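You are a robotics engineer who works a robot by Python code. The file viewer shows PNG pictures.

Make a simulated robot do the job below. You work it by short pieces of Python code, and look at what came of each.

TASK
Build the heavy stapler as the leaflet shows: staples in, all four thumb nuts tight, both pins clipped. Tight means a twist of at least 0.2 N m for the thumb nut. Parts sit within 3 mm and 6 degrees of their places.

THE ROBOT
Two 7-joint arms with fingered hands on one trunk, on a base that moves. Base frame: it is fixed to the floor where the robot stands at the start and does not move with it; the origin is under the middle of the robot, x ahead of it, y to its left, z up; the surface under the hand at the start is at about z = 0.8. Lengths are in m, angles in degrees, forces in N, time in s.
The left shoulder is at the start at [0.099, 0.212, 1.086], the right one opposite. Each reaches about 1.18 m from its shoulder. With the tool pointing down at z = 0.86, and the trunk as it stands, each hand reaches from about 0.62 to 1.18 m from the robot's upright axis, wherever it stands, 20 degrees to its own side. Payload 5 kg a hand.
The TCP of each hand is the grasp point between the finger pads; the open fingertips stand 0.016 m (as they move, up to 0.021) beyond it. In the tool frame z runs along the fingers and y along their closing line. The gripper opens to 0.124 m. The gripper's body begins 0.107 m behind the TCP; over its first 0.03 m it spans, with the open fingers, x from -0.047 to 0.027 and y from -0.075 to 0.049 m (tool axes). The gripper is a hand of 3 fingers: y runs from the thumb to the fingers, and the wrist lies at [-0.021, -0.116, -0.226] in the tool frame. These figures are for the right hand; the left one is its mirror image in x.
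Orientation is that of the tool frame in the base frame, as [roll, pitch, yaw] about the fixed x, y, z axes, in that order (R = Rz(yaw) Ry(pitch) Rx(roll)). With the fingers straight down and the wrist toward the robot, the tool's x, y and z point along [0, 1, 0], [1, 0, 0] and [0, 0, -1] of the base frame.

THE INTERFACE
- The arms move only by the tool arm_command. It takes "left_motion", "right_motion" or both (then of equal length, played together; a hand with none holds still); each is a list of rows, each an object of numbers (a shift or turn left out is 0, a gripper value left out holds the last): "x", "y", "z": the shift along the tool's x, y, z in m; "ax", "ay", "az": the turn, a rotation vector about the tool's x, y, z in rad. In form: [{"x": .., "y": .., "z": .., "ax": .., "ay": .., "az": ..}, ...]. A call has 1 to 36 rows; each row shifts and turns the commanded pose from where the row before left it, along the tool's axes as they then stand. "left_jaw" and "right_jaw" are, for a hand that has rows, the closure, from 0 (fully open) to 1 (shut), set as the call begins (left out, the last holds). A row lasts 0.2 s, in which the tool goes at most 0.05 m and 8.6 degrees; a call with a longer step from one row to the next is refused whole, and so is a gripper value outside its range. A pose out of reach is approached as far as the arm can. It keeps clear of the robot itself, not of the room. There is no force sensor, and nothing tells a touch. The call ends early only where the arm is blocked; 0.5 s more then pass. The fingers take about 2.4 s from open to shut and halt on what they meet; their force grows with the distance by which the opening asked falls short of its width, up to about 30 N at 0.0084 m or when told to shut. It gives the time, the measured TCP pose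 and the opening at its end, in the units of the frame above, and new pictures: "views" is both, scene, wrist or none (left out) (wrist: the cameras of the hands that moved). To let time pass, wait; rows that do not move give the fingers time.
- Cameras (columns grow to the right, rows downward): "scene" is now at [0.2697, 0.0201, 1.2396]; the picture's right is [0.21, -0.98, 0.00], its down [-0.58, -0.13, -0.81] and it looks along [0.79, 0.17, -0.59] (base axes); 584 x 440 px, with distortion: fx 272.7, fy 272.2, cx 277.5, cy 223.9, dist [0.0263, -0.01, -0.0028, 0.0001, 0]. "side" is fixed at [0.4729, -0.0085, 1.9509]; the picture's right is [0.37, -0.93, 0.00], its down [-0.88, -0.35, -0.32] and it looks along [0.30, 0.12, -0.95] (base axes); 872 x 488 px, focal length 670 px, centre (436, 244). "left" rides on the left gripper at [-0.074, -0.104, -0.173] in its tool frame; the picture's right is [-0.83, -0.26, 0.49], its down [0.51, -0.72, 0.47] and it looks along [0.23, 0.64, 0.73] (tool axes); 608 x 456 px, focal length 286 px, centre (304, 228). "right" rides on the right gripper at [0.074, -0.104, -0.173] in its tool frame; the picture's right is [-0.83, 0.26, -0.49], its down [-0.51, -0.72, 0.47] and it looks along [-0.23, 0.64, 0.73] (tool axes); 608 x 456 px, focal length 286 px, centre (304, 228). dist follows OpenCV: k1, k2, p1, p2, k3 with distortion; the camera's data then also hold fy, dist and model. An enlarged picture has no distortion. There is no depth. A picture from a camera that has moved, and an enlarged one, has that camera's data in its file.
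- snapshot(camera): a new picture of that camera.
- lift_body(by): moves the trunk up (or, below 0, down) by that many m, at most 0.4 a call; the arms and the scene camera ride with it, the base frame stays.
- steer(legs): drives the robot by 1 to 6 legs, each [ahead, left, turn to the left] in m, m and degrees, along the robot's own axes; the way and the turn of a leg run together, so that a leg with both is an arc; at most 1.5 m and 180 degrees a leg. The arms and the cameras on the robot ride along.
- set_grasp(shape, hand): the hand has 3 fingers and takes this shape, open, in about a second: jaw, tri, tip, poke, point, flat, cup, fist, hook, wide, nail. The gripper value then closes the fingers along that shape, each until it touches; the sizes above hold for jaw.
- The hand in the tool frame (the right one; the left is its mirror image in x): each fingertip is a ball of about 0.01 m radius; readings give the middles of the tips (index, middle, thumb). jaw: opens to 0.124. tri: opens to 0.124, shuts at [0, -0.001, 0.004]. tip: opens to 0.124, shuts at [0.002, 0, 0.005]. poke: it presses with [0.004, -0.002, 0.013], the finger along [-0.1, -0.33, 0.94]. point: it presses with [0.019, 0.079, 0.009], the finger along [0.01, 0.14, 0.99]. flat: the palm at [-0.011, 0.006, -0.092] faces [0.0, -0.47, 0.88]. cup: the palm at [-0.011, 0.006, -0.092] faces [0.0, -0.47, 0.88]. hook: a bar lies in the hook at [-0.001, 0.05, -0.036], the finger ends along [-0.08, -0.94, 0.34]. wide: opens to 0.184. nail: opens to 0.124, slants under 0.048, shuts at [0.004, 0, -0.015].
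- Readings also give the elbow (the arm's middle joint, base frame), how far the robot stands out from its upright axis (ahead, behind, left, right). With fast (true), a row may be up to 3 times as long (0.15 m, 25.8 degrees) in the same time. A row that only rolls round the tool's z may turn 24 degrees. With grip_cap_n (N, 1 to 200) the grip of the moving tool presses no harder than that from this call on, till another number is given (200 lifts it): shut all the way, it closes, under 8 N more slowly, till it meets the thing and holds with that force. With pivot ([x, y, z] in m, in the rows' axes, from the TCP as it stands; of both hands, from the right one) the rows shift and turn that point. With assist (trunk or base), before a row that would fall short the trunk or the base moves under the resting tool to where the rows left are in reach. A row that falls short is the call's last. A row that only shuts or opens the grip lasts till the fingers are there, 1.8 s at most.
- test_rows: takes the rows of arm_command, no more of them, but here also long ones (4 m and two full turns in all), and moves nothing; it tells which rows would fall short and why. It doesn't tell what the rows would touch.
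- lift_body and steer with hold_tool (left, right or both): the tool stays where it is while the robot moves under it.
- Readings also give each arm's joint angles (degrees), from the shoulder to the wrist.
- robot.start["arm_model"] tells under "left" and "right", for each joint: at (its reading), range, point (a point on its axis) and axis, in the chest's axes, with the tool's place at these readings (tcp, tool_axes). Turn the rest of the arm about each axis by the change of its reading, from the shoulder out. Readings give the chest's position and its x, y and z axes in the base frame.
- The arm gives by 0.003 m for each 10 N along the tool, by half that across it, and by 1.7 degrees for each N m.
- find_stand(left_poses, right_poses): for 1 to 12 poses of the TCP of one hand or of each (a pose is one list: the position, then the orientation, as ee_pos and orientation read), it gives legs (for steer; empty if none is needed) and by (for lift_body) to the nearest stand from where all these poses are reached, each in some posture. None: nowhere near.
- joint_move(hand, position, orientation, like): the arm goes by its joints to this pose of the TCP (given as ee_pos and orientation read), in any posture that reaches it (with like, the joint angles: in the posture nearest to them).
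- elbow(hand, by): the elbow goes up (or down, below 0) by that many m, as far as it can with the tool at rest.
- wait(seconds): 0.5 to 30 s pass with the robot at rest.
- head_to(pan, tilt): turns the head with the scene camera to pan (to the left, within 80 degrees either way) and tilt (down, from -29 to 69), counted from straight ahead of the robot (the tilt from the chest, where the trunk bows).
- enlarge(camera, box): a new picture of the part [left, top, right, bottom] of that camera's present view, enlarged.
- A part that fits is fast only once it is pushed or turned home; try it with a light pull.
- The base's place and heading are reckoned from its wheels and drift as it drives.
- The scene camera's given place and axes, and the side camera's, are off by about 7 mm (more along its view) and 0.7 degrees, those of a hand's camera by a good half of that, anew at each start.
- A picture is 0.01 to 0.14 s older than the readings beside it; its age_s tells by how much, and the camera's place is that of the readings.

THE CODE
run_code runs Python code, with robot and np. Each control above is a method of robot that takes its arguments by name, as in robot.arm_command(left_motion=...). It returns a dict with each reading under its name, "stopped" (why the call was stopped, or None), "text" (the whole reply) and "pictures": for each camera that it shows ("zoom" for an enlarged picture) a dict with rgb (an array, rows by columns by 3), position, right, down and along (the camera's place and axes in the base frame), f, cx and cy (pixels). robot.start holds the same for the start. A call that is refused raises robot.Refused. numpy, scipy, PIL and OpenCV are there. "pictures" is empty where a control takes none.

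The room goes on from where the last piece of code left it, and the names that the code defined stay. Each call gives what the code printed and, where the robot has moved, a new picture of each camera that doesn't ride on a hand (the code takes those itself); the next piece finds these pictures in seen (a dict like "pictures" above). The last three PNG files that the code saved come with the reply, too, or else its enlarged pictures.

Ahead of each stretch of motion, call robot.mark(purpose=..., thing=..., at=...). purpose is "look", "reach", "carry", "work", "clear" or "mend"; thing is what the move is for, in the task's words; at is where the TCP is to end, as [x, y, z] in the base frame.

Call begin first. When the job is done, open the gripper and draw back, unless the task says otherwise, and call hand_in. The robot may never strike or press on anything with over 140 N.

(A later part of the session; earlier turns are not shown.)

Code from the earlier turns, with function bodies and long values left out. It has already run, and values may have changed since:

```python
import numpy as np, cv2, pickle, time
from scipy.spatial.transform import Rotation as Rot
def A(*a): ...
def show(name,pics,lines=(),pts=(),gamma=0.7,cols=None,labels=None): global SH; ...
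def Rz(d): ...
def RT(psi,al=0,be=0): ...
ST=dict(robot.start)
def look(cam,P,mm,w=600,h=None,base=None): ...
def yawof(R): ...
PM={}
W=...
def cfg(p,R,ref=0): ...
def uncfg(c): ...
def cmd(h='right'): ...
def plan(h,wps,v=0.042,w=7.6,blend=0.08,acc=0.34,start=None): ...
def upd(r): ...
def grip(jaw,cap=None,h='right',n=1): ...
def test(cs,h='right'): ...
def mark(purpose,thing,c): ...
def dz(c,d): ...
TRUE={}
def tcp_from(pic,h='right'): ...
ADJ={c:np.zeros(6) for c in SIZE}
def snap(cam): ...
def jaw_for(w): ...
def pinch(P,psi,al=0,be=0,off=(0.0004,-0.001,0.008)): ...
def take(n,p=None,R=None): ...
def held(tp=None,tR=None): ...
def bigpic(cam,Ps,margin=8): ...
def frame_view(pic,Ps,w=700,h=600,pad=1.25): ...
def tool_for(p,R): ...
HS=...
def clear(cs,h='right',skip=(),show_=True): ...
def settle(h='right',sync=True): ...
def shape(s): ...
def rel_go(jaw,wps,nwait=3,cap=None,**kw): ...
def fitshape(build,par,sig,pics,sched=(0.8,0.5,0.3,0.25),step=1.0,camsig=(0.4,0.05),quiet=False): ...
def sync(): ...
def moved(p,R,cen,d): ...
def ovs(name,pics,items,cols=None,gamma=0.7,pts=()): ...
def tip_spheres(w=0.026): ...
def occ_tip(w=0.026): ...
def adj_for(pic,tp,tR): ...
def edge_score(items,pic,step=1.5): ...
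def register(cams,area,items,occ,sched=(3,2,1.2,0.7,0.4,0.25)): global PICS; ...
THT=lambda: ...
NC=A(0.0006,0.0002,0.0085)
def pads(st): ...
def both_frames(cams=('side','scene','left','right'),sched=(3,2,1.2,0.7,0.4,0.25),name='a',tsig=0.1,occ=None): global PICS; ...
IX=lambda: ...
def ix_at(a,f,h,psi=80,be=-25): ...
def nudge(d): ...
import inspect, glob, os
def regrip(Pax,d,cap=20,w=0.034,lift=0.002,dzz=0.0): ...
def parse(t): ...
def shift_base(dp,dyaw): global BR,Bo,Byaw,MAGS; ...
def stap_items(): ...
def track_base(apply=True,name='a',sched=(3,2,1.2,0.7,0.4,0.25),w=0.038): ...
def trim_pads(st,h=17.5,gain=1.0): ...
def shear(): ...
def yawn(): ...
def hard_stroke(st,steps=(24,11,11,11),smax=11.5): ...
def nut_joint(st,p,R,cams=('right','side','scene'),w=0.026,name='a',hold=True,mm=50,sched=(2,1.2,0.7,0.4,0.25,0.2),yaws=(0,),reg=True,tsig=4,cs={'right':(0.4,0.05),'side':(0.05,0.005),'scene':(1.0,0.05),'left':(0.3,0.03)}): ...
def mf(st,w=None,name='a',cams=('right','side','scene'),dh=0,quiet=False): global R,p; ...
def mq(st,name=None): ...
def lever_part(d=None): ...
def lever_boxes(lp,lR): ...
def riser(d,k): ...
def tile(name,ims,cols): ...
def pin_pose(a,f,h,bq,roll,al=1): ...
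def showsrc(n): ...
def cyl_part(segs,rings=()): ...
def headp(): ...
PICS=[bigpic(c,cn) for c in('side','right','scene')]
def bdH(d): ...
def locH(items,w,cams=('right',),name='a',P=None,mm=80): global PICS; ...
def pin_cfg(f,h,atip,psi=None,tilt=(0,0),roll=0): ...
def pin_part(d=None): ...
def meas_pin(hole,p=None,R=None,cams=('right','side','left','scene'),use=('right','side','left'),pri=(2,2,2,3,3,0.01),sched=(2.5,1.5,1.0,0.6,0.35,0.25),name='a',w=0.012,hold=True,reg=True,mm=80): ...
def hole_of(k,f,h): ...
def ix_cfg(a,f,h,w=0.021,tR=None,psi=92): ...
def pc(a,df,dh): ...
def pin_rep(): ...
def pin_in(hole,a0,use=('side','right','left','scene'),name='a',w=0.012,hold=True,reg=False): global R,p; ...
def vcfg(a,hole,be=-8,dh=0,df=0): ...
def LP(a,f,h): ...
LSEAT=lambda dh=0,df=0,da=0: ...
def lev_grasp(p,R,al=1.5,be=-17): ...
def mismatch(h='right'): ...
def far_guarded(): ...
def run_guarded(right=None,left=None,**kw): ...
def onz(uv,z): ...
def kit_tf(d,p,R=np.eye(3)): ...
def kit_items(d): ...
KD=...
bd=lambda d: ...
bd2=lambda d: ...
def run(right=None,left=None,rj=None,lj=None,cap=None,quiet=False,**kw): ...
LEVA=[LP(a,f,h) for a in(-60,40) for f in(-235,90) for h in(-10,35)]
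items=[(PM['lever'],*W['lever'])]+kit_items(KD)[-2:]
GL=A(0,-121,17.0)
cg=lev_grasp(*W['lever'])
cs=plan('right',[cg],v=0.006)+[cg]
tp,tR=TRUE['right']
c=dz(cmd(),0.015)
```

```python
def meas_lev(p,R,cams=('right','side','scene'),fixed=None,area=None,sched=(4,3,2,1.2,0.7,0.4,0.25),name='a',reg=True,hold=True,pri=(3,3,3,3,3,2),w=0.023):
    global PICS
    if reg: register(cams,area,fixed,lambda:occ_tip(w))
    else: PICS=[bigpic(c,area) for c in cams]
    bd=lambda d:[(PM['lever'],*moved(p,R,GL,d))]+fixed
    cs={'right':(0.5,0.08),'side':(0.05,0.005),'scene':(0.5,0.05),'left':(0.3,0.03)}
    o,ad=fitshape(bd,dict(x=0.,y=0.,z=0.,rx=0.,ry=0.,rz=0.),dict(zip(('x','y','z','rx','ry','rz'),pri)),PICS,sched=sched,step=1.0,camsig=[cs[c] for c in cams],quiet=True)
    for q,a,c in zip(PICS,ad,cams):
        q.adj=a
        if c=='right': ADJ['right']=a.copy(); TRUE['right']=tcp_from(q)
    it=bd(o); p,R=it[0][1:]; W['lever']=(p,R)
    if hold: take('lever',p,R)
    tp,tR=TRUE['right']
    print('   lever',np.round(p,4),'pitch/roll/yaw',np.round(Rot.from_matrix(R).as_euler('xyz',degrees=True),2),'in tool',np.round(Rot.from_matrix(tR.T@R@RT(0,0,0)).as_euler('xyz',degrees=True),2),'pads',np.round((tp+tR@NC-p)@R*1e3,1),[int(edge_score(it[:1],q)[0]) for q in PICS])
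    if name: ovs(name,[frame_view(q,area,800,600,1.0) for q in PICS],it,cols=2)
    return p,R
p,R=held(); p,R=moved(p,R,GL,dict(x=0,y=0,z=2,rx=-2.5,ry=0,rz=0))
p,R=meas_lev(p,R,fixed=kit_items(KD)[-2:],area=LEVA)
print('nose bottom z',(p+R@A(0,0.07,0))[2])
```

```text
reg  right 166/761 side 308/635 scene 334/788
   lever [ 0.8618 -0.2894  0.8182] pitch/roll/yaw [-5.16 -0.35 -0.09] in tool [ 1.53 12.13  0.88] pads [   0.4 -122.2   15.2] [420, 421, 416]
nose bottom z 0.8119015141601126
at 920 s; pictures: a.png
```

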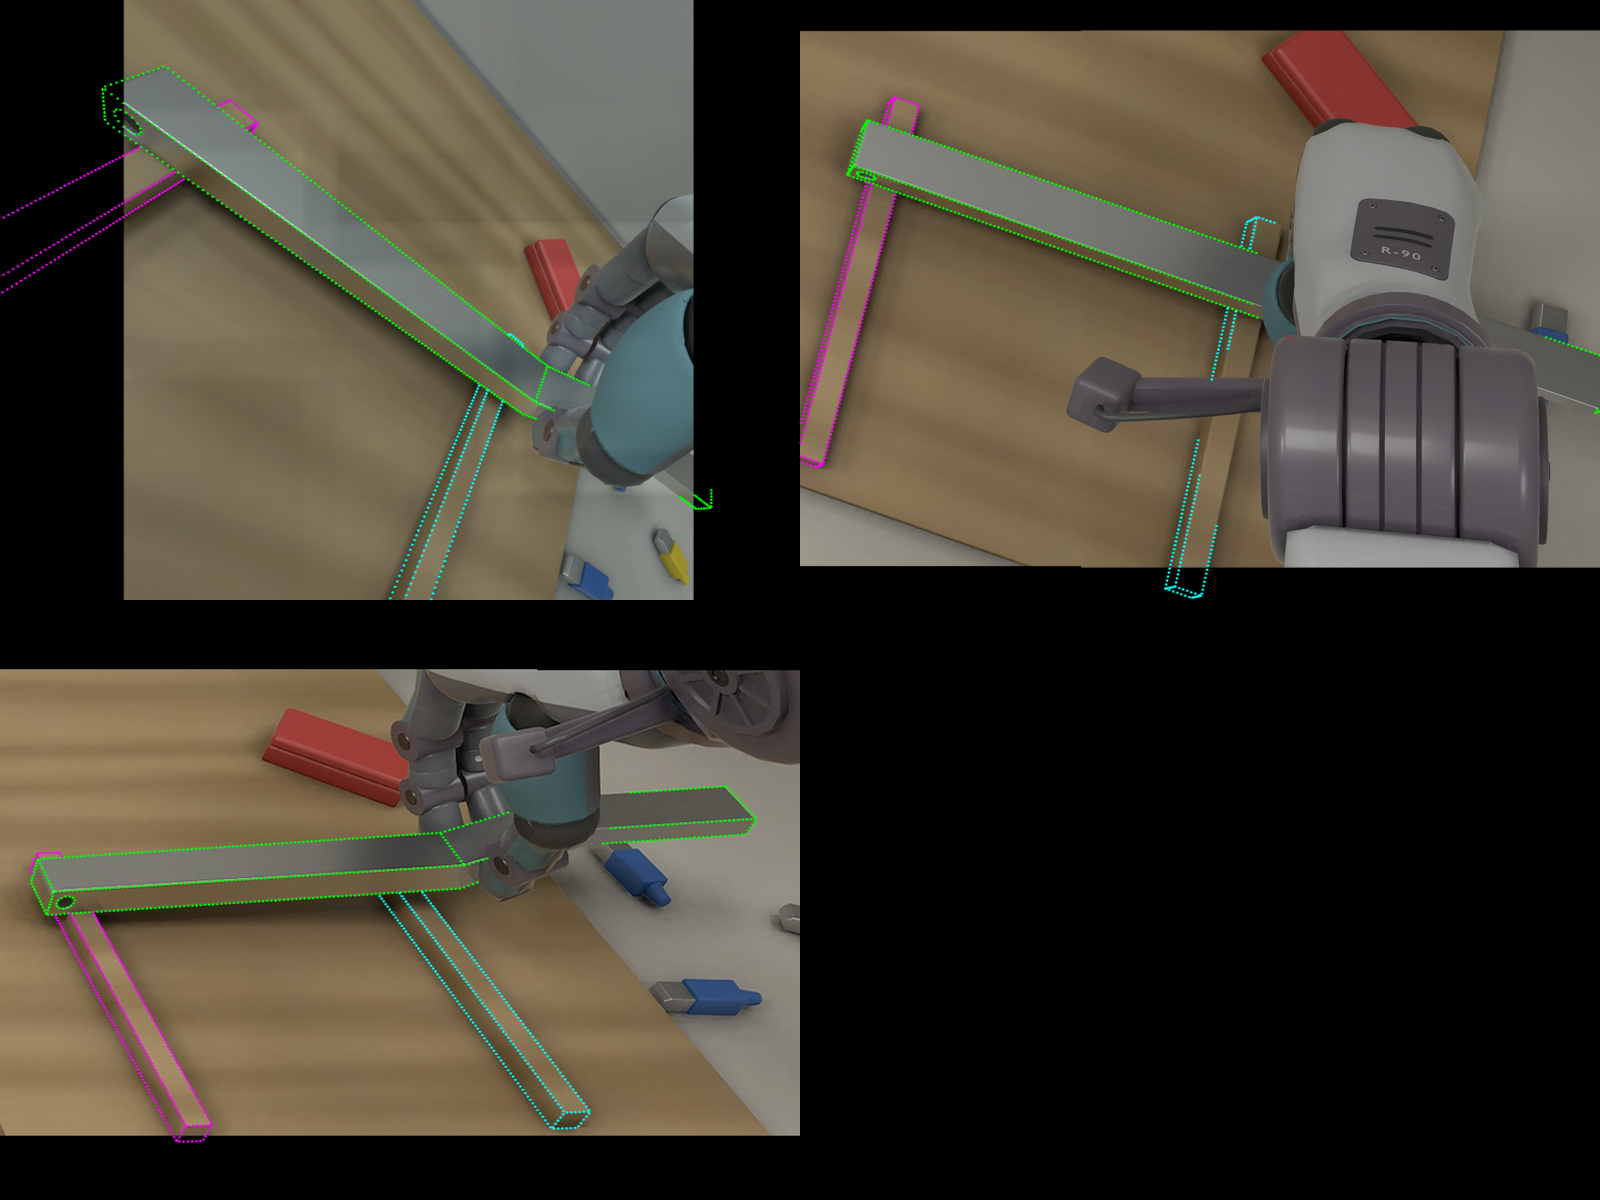

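```python
def rot_about(c,P,rv):
    p_,R_=uncfg(c); Q=Rot.from_rotvec(np.radians(rv)).as_matrix(); return cfg(P+Q@(p_-P),Q@R_,c[3])
c0=cmd(); pp0=uncfg(c0)[0]+uncfg(c0)[1]@NC
c=dz(rot_about(c0,pp0,A(6,0,0)),0.008); print(c)
run(right=plan('right',[c],v=0.003)+[c]); print(ST['right_fingertips'])
TRUE['right']=uncfg(cmd()); p1,R1=held(); p1,R1=moved(p1,R1,GL,dict(x=0,y=0,z=2,rx=-4,ry=0,rz=0))
p,R=meas_lev(p1,R1,fixed=kit_items(KD)[-2:],area=LEVA,sched=(7,5,3,2,1.2,0.7,0.4,0.25))
print('nose bottom z',(p+R@A(0,0.07,0))[2])
```

```text
[  0.8595  -0.4074   0.8579   1.0206   1.6155 -10.9989]
right at [ 0.8598 -0.407   0.8614] [  0.7   1.9 -11. ] err mm/deg [ 0.3  0.4  3.5 -0.3  0.3  0. ] w 0.0164 q [ 70  61 -46  78  53 -52  11] elb [ 0.3  -0.42  1.1 ] t 921.1
[[0.0108, 0.0176, 0.0048], [-0.0124, 0.0181, 0.0037], [0.0008, -0.0202, 0.0027]]
   reg  right 218/761 side 378/788 scene 350/788
   lever [ 0.8622 -0.2892  0.824 ] pitch/roll/yaw [-5.67  0.26 -0.75] in tool [2.14 4.93 1.47] pads [   1.  -122.6   14.8] [435, 421, 396]
nose bottom z 0.8171307738900815
at 921 s; pictures: scene, side, a.png
```

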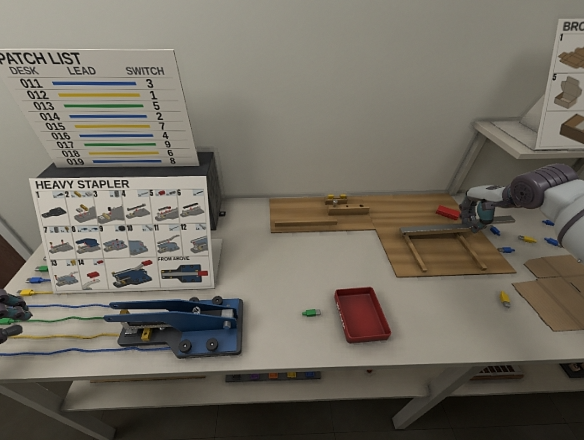

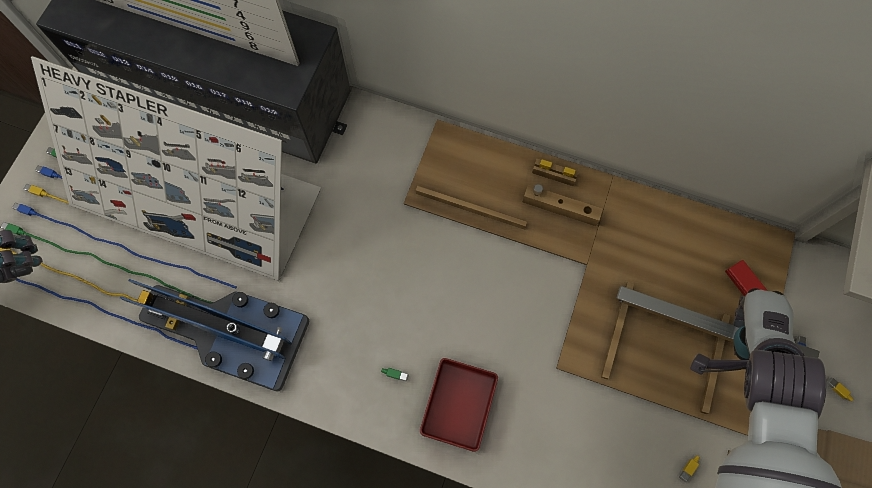

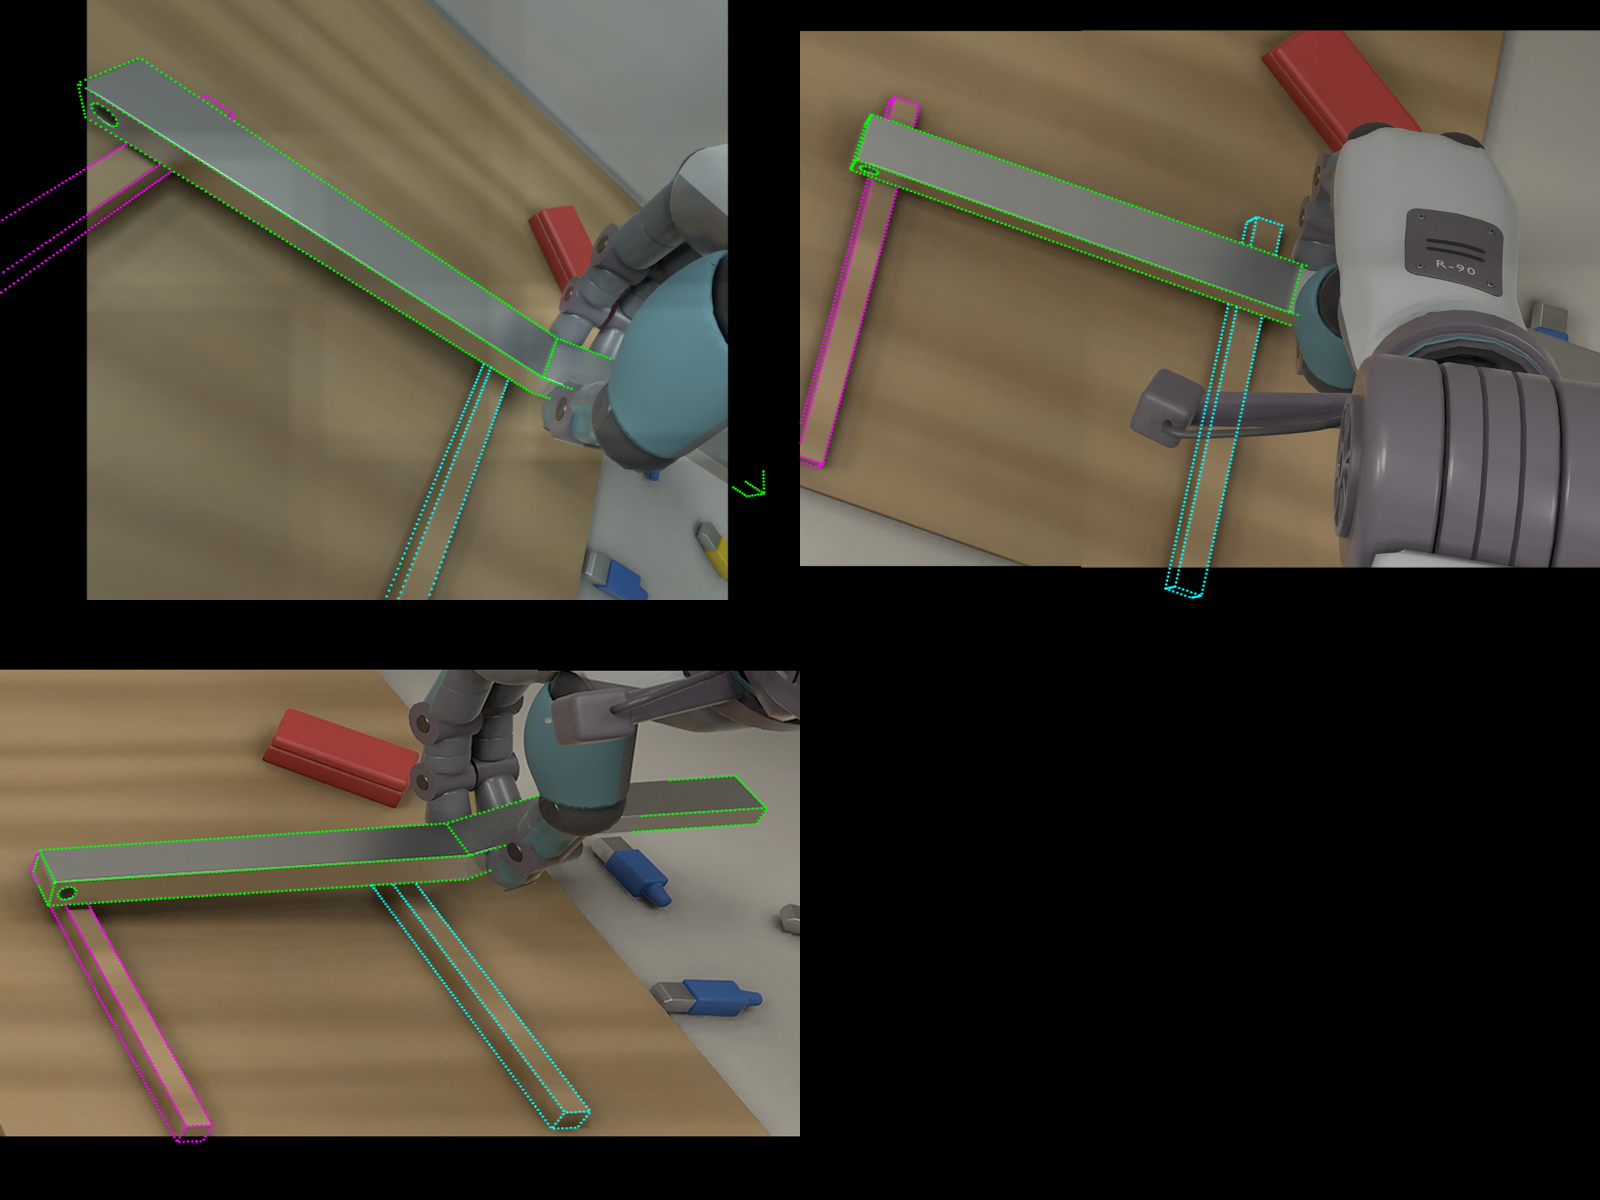

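```python
r=upd(robot.wait(seconds=1.5)); print(ST['right_fingertips'],ST['t'])
p,R=meas_lev(p,R,fixed=kit_items(KD)[-2:],area=LEVA,sched=(3,2,1.2,0.7,0.4,0.25),name=None)
print('nose bottom z',(p+R@A(0,0.07,0))[2])
show('b',[look('right',p+R@GL*1e-3,80,800,700),look('scene',p+R@GL*1e-3,80,800,700)])
```

```text
[[0.0108, 0.0176, 0.0048], [-0.0124, 0.0181, 0.0037], [0.0008, -0.0202, 0.0027]] 922.6
   reg  right 229/761 side 384/788 scene 337/788
   lever [ 0.8628 -0.2897  0.8209] pitch/roll/yaw [-6.98  0.25 -0.7 ] in tool [2.31 3.83 1.33] pads [   0.6 -122.4   15.5] [431, 419, 427]
nose bottom z 0.812356152645644
at 923 s; pictures: scene, side, b.png
```

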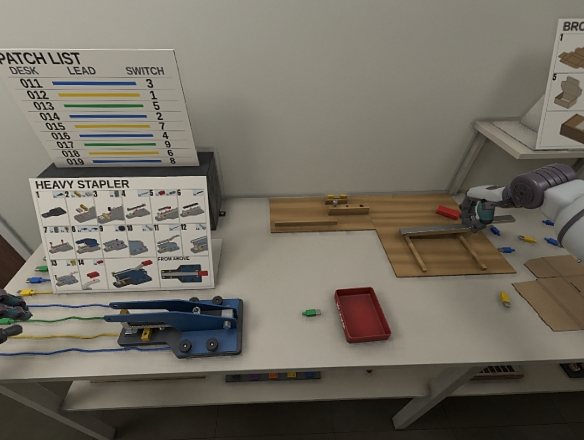

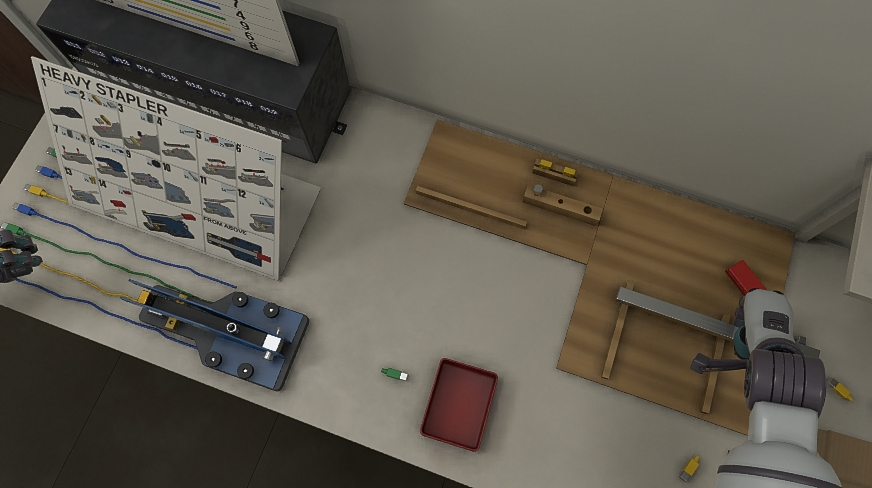

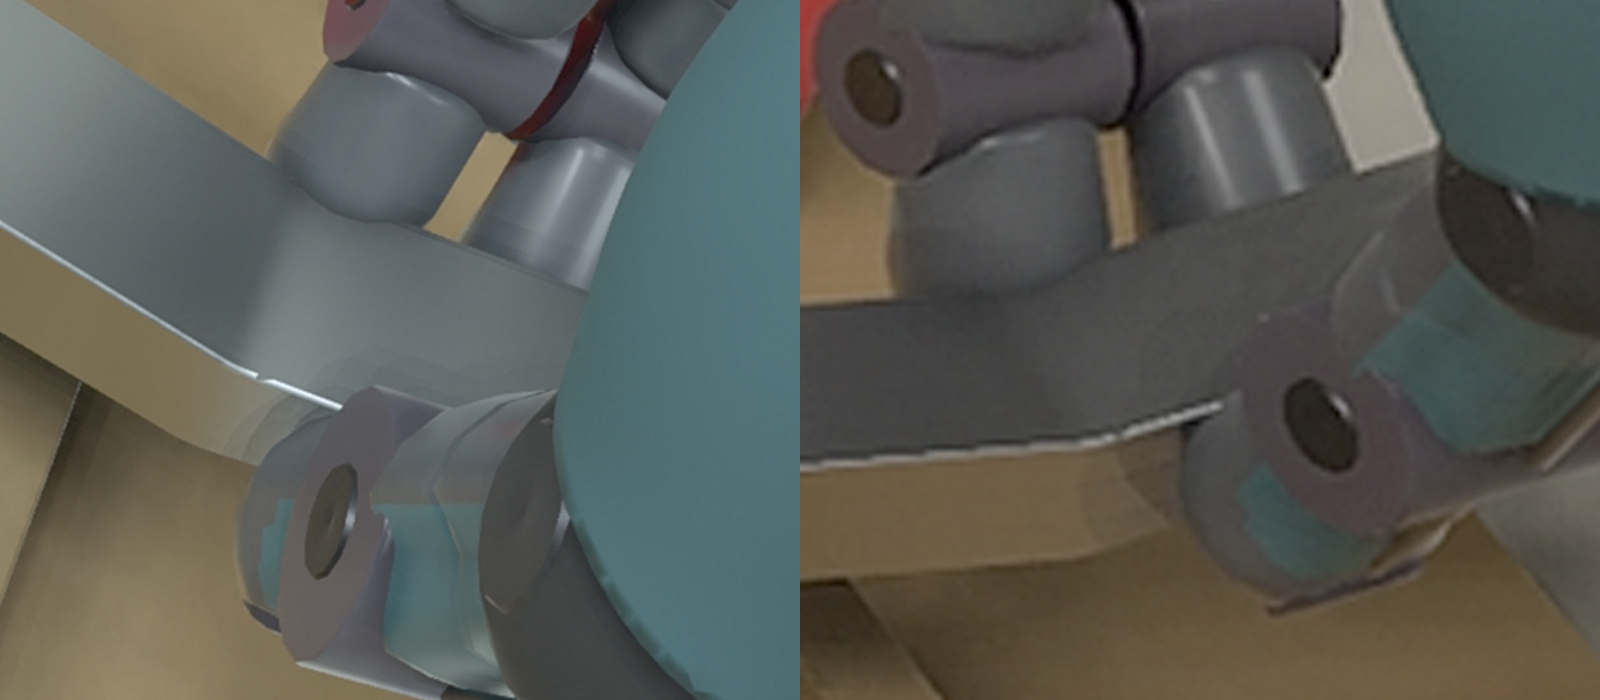

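```python
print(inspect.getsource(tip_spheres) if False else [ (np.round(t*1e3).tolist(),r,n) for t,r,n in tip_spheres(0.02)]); print(HS)
Lrest=(A(0.8615,-0.2868,0.8112),Rz(0.0))
GL2=A(0,-115,12.5)
def lev_grasp2(p,R,be=50,al=1.0): return pinch(p+R@GL2*1e-3,yawof(R),al,be,off=NC)
for be in(45,50):
    g=lev_grasp2(*Lrest,be=be); s=lev_grasp2(*LSEAT(),be=be)
    pth=plan('right',[dz(cmd(),0.02),dz(g,0.04),g],v=0.03); clear(pth,skip=('lever',))
    pth+=plan('right',[dz(g,0.11),dz(s,0.06),s],start=g,v=0.04); clear(pth,skip=('lever','riserR')); test([dz(cmd(),0.02),dz(g,0.04),g,dz(g,0.11),dz(s,0.06),s])
    tp,tR=uncfg(g)
    for nm,t in(('mid57',A(-11.5,-4.6,-57)),('mid72',A(-11.4,-3.1,-71.6))): print(be,nm,np.round((tp+tR@t*1e-3-Lrest[0])*1e3,1))
```

```text
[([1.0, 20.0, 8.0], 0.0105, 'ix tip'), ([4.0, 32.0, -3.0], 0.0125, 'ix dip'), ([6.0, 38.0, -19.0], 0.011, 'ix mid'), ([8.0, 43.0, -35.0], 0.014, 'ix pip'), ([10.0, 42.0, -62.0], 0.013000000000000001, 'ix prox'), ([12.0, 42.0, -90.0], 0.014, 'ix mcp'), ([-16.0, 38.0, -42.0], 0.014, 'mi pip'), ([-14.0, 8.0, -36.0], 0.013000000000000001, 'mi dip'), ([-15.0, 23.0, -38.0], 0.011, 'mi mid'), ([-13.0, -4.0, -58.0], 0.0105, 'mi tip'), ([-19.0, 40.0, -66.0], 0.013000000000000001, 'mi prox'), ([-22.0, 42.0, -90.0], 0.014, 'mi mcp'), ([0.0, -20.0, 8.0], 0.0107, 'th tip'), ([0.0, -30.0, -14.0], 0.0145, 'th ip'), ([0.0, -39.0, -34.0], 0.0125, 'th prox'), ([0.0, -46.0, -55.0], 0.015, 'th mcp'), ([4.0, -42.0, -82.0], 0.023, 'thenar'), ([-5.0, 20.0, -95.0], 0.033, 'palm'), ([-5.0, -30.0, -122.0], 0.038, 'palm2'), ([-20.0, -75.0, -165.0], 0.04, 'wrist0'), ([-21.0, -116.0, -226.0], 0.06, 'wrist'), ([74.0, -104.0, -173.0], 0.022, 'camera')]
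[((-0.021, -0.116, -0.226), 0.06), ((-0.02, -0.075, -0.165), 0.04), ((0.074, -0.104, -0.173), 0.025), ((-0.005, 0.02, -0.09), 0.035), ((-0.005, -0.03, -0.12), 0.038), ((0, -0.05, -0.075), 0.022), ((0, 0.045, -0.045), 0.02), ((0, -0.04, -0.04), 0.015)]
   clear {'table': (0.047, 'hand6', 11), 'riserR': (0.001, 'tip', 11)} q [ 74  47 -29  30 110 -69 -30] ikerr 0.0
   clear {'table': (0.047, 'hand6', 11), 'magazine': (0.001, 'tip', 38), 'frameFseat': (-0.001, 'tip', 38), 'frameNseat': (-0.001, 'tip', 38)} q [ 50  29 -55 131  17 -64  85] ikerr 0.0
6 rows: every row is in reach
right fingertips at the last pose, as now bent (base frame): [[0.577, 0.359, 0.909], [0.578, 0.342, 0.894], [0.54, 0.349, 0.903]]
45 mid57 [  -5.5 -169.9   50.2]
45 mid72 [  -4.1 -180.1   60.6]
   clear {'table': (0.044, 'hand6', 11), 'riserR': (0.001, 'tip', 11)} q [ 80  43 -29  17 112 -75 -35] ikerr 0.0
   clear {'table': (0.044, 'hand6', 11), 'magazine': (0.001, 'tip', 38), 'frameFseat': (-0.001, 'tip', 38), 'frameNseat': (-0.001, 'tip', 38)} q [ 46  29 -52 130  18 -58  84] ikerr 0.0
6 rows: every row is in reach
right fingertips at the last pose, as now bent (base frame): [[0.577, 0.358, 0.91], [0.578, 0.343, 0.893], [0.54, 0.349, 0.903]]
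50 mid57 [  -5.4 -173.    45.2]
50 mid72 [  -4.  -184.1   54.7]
at 923 s; pictures: scene, side
```

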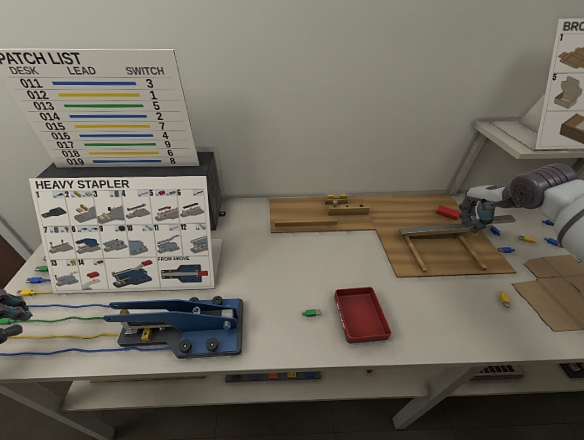

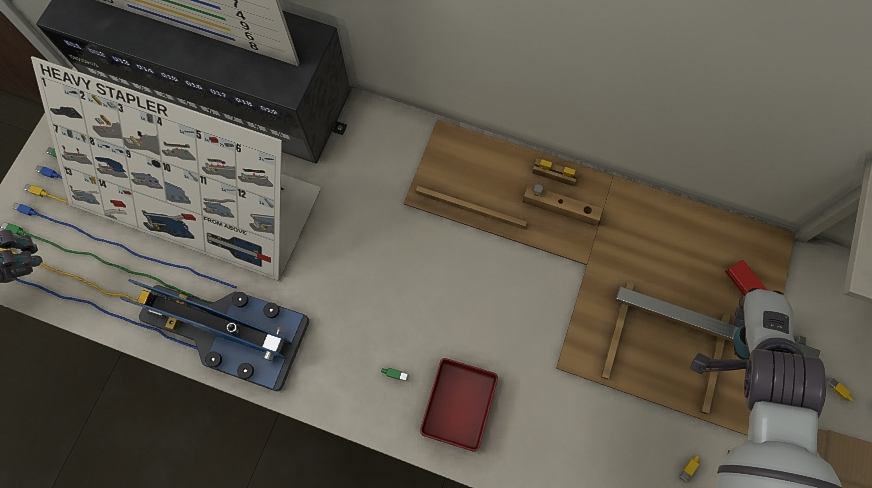

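```python
sync()
Lrest=(A(0.8622,-0.2868,0.8112),Rz(-0.6))
c=tool_for(Lrest[0]+A(0,0,0.0005),Lrest[1]); print(c,cmd())
mark('mend','lever',c); run(right=plan('right',[c],v=0.005)+[c])
g=lev_grasp2(*Lrest,be=27); h_=dz(g,0.04)
c1=dz(c,0.02)
mark('mend','lever',g); rel_go(jaw_for(0.045),[c1,h_],nwait=2,v=[0.01,0.015],blend=[0.01])
shape('tip'); W['lever']=Lrest
grip(jaw_for(0.04),n=1)
TRUE['right']=uncfg(cmd())
p,R=meas_lev(*Lrest,fixed=kit_items(KD)[-2:],area=LEVA,hold=False,w=0.04); settle(sync=False)
tp,tR=TRUE['right']
show('b',[look('scene',tp-tR[:,2]*0.02,150,900,800),look('right',tp-tR[:,2]*0.02,120,900,800)],pts=[tp+tR@t for t,r,n in tip_spheres(0.04) if n.startswith('mi')])
```

```text
[ 0.861  -0.4092  0.8357  0.7305  2.223  -3.8803] [  0.8616  -0.4083   0.8596   0.8949   1.7926 -10.8535]
right at [ 0.8605 -0.4085  0.8368] [ 0.5  2.2 -4. ] err mm/deg [-0.5  0.8  1.  -0.2 -0.1 -0.1] w 0.0159 q [ 68  61 -45  74  62 -48   6] elb [ 0.29 -0.42  1.1 ] t 924.4
right at [ 0.8601 -0.4051  0.8714] [-0.6  1.3 26.6] err mm/deg [-0.5  1.1  0.4  0.   0.3 -0.4] w 0.0467 q [ 68  57 -34  57  97 -57 -13] elb [ 0.31 -0.4   1.09] t 928.3
tip [[0.0017, 0.0709, 0.0027], [-0.0135, -0.0046, -0.0524], [-0.0008, -0.0714, 0.0016]] 0.1194
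right at [ 0.8599 -0.4053  0.8715] [-0.5  1.1 26.7] err mm/deg [-0.7  0.9  0.5  0.1  0.1 -0.3] w 0.0393 q [ 68  57 -34  57  97 -57 -13] elb [ 0.31 -0.4   1.09] t 931.2
   tips [[1.3, 31.3, 5.8], [-13.4, -4.0, -57.3], [0.2, -32.0, 4.5]]
   reg  right 355/712 side 424/788 scene 357/788
   lever [ 0.8584 -0.287   0.8113] pitch/roll/yaw [-0.14  0.14  0.5 ] in tool [  1.48 -26.89  -1.12] pads [   1.6 -117.2   51.1] [420, 496, 416]
   true right [ 0.8608 -0.4084  0.87  ] [-0.5   0.84 26.76] true-cmd [ 0.15 -2.22 -0.97  0.1  -0.16 -0.24]
at 931 s; pictures: scene, side, a.png, b.png
```

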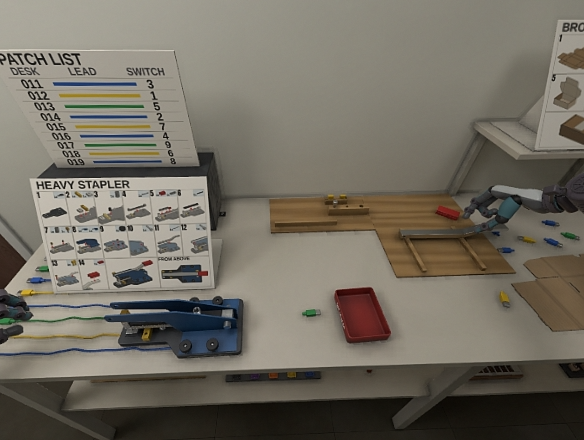

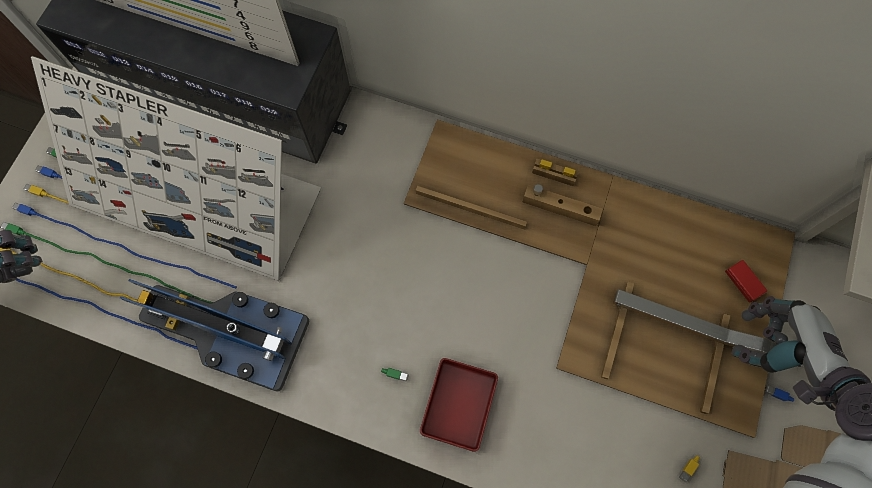

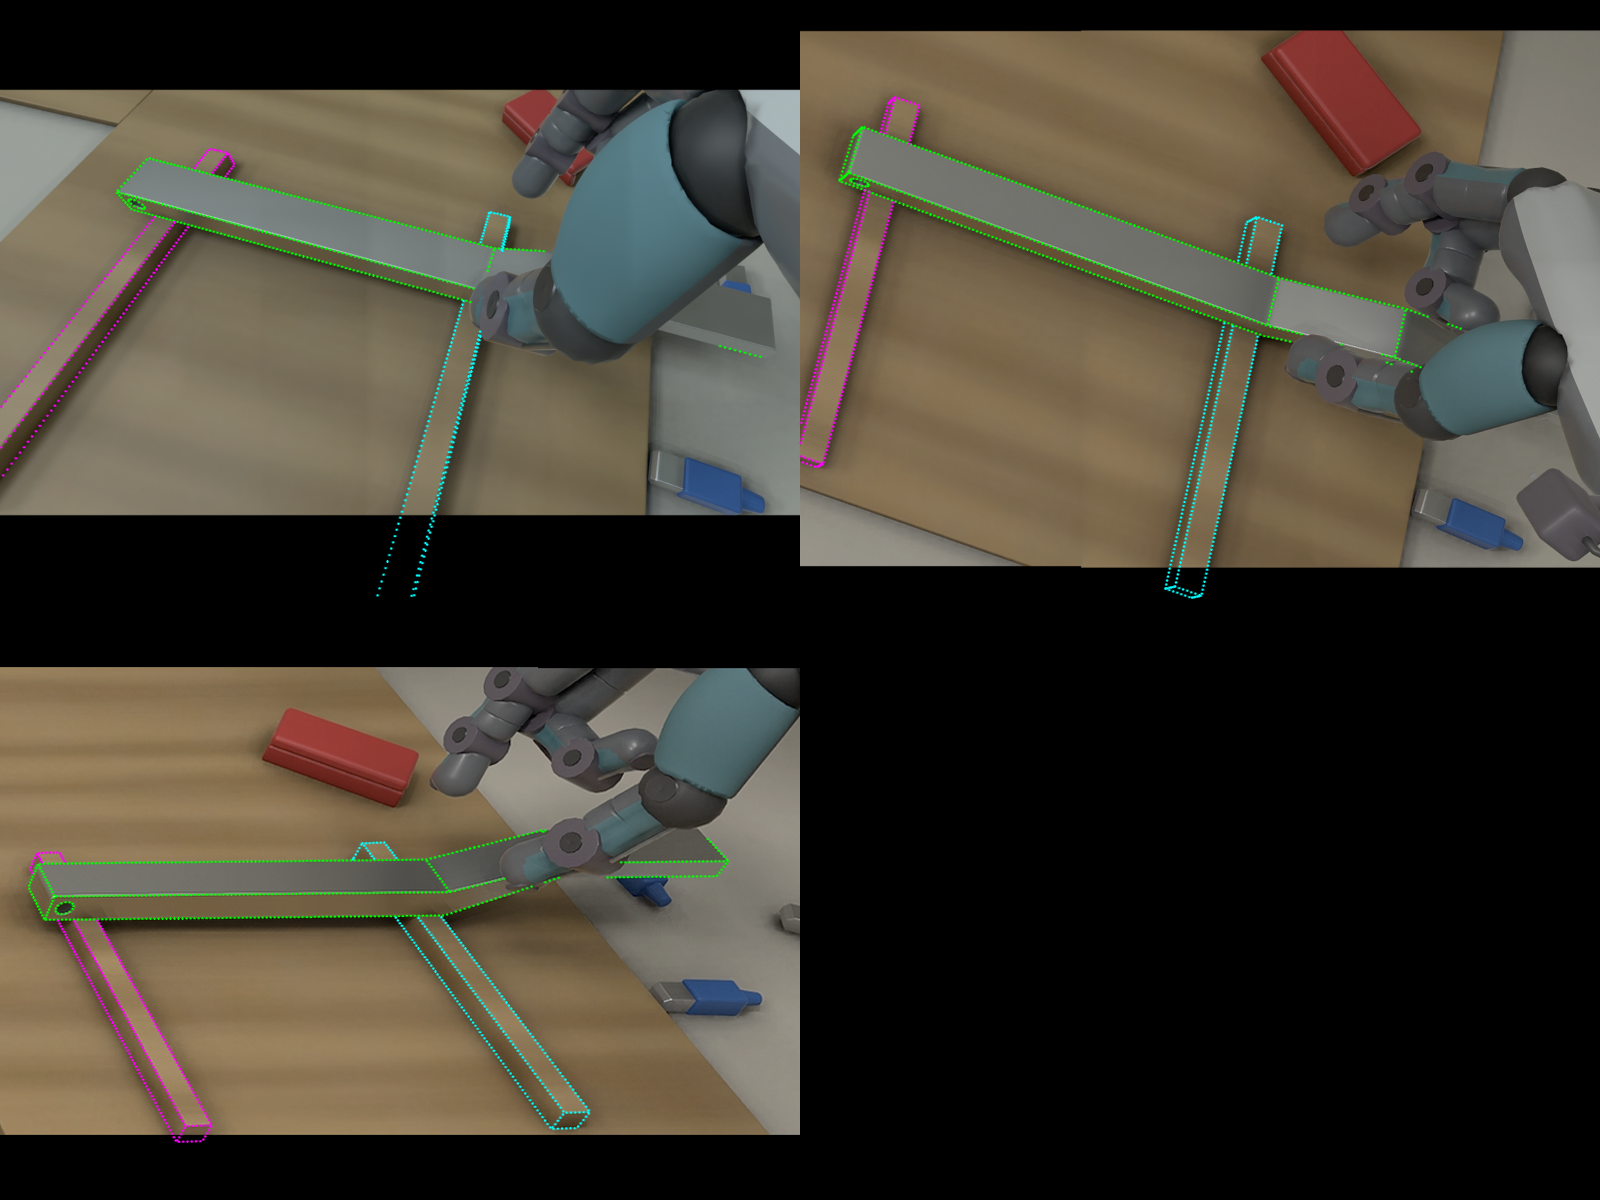

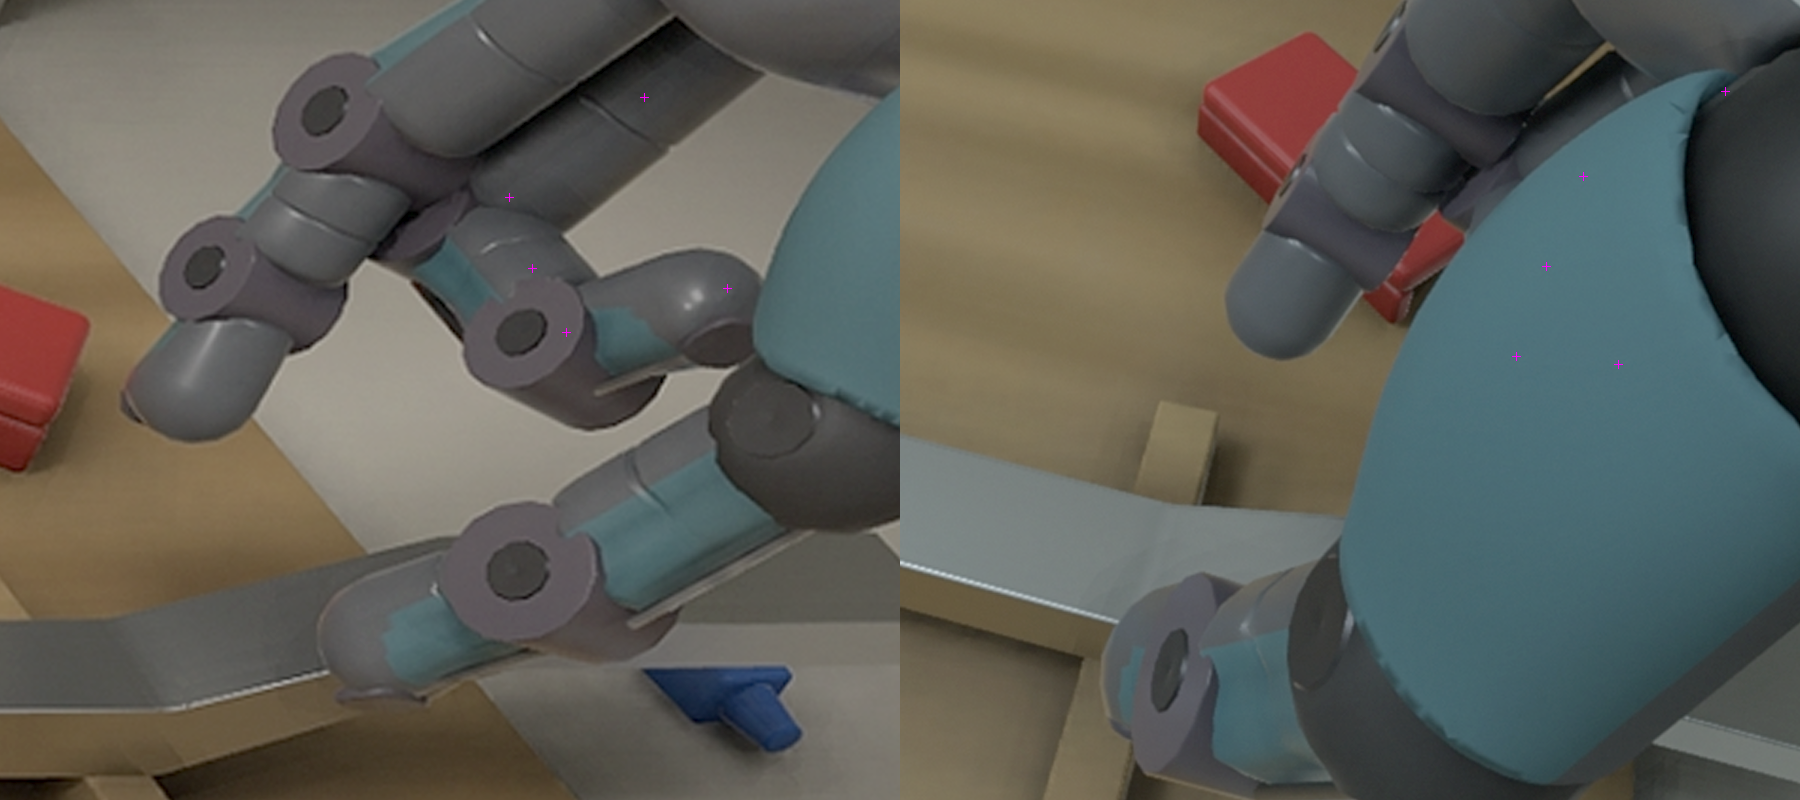

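```python
W['lever']=(A(p[0],p[1],0.8112),Rz(yawof(R))); sync()
GL=GL2; g=lev_grasp2(*W['lever'],be=25,al=1.5); mark('reach','lever',g)
run(right=plan('right',[g],v=0.007)+[g],rj=jaw_for(0.033))
p,R=meas_lev(*W['lever'],fixed=kit_items(KD)[-2:],area=LEVA,hold=False,w=0.033,name=None); settle(sync=False)
tp,tR=TRUE['right']; print(ST['right_fingertips'])
show('b',[look('scene',tp-tR[:,2]*0.01,130,900,800),look('side',tp-tR[:,2]*0.01,130,900,800)])
```

```text
right at [ 0.8574 -0.403   0.8344] [ 0.2  1.7 25.2] err mm/deg [-1.7  3.2  3.3 -0.3  0.2  0.2] w 0.0317 q [ 67  56 -35  55  98 -54 -17] elb [ 0.31 -0.4   1.08] t 933.3
   reg  right 302/701 side 410/782 scene 350/788
   lever [ 0.8584 -0.287   0.8114] pitch/roll/yaw [-0.2   0.12  0.48] in tool [  1.45 -25.57  -0.05] pads [  -0.4 -115.4   11.6] [430, 484, 359]
   true right [ 0.8587 -0.4066  0.8308] [ 0.44  1.31 25.37] true-cmd [-0.4  -0.45 -0.31 -0.06 -0.19  0.37]
[[0.0011, 0.026, 0.0051], [-0.0134, -0.004, -0.0573], [0.0004, -0.0282, 0.0039]]
at 933 s; pictures: scene, side, b.png
```

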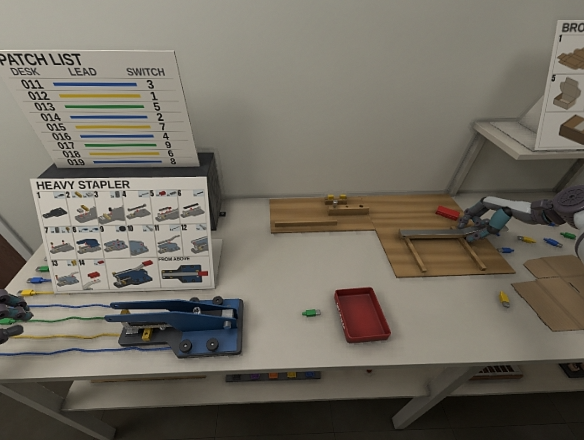

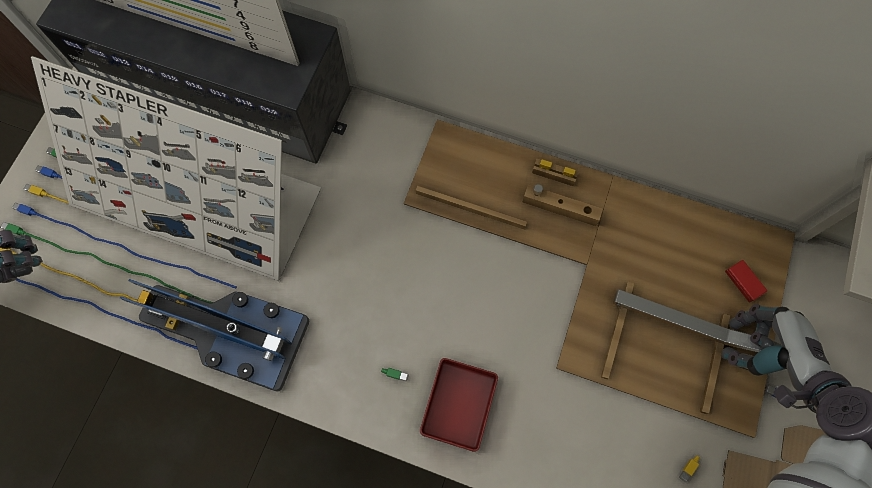

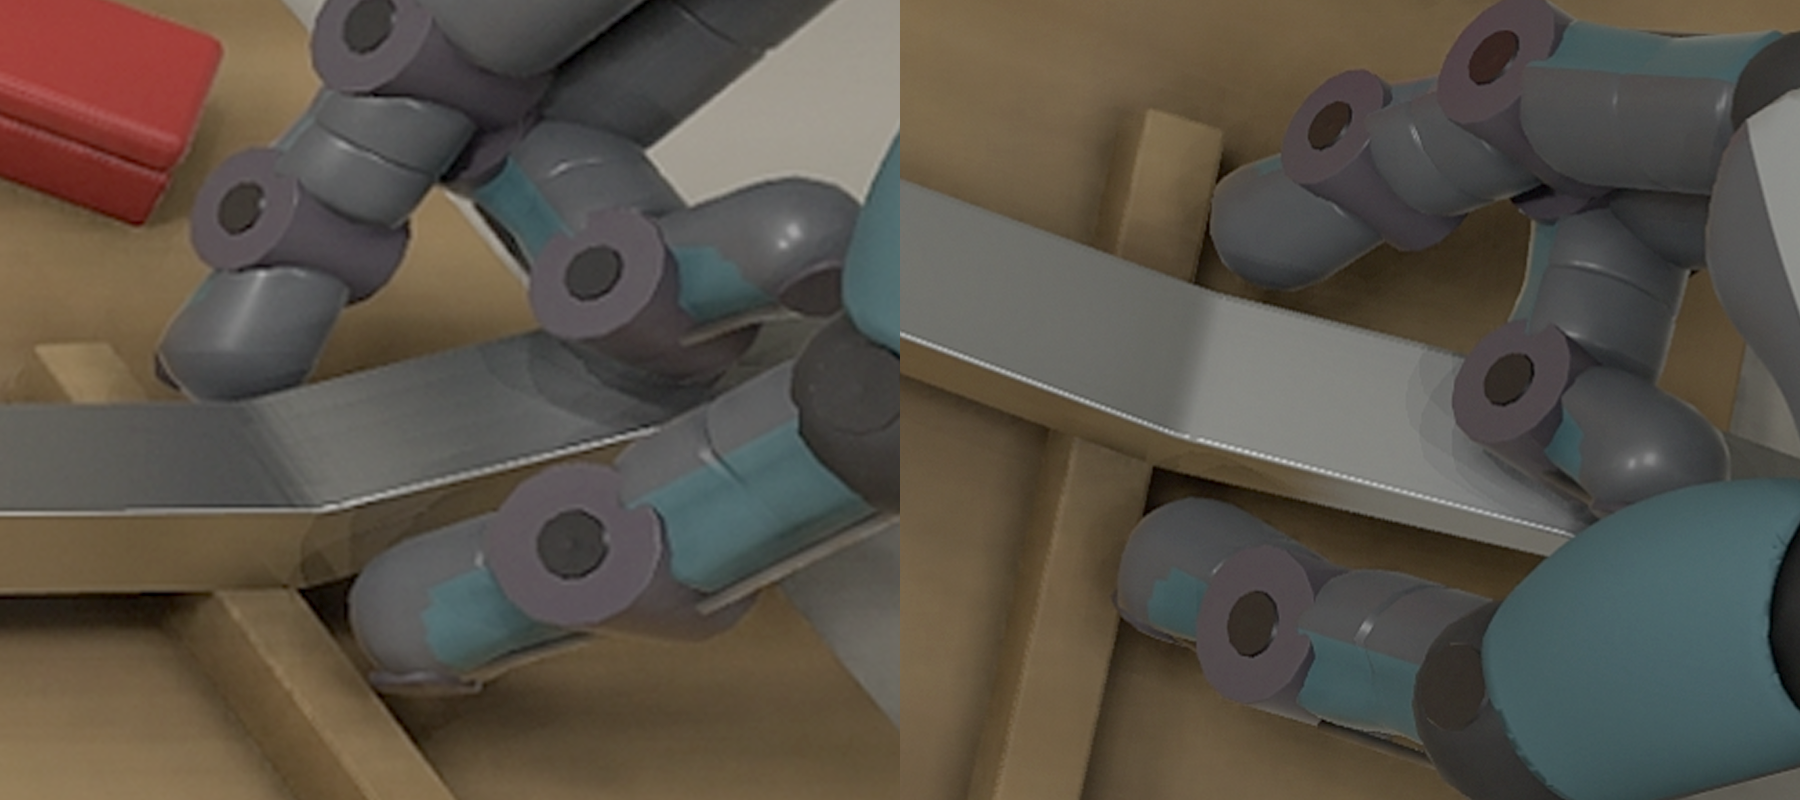

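```python
sync(); grip(1.0,cap=200,n=3); take('lever')
c=dz(cmd(),0.025); c[5]+=3; mark('carry','lever',lev_grasp2(*LSEAT(),be=27)); run(right=plan('right',[c],v=0.005)+[c]*3); print(ST['right_fingertips'])
TRUE['right']=uncfg(cmd()); p1,R1=held(); p1,R1=moved(p1,R1,GL,dict(x=0,y=0,z=1,rx=-5,ry=0,rz=0))
p,R=meas_lev(p1,R1,fixed=kit_items(KD)[-2:],area=LEVA,sched=(9,7,5,3,2,1.2,0.7,0.4,0.25),pri=(3,3,3,6,3,2))
print('nose bottom z',(p+R@A(0,0.07,0))[2]); tp,tR=TRUE['right']
show('b',[look('scene',tp-tR[:,2]*0.01,130,900,800),look('side',tp-tR[:,2]*0.01,130,900,800)])
```

```text
right at [ 0.8567 -0.4023  0.8327] [ 0.2  1.7 25.2] err mm/deg [-2.   4.3  1.9 -0.3  0.4 -0.1] w 0.0185 q [ 67  56 -35  55  98 -54 -16] elb [ 0.31 -0.4   1.08] t 934.8
   tips [[1.5, 18.2, 5.7], [-13.8, -5.3, -64.8], [0.1, -18.9, 3.4]]
right at [ 0.8587 -0.4031  0.8586] [ 0.1  1.5 27.8] err mm/deg [ 0.1  3.5  2.8 -0.3  0.2 -0.5] w 0.0186 q [ 68  56 -34  55  99 -57 -16] elb [ 0.31 -0.4   1.08] t 936.7
[[0.0015, 0.0182, 0.0057], [-0.0121, -0.003, -0.0702], [-0.001, -0.0176, 0.0031]]
   reg  right 344/698 side 423/788 scene 348/788
   lever [ 0.8612 -0.2901  0.8278] pitch/roll/yaw [ -2.93 -17.17   3.62] in tool [-14.73 -30.9   -3.09] pads [  -4.2 -113.    16.8] [136, 330, 164]
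nose bottom z 0.8244162858363768
at 937 s; pictures: scene, side, a.png, b.png
```

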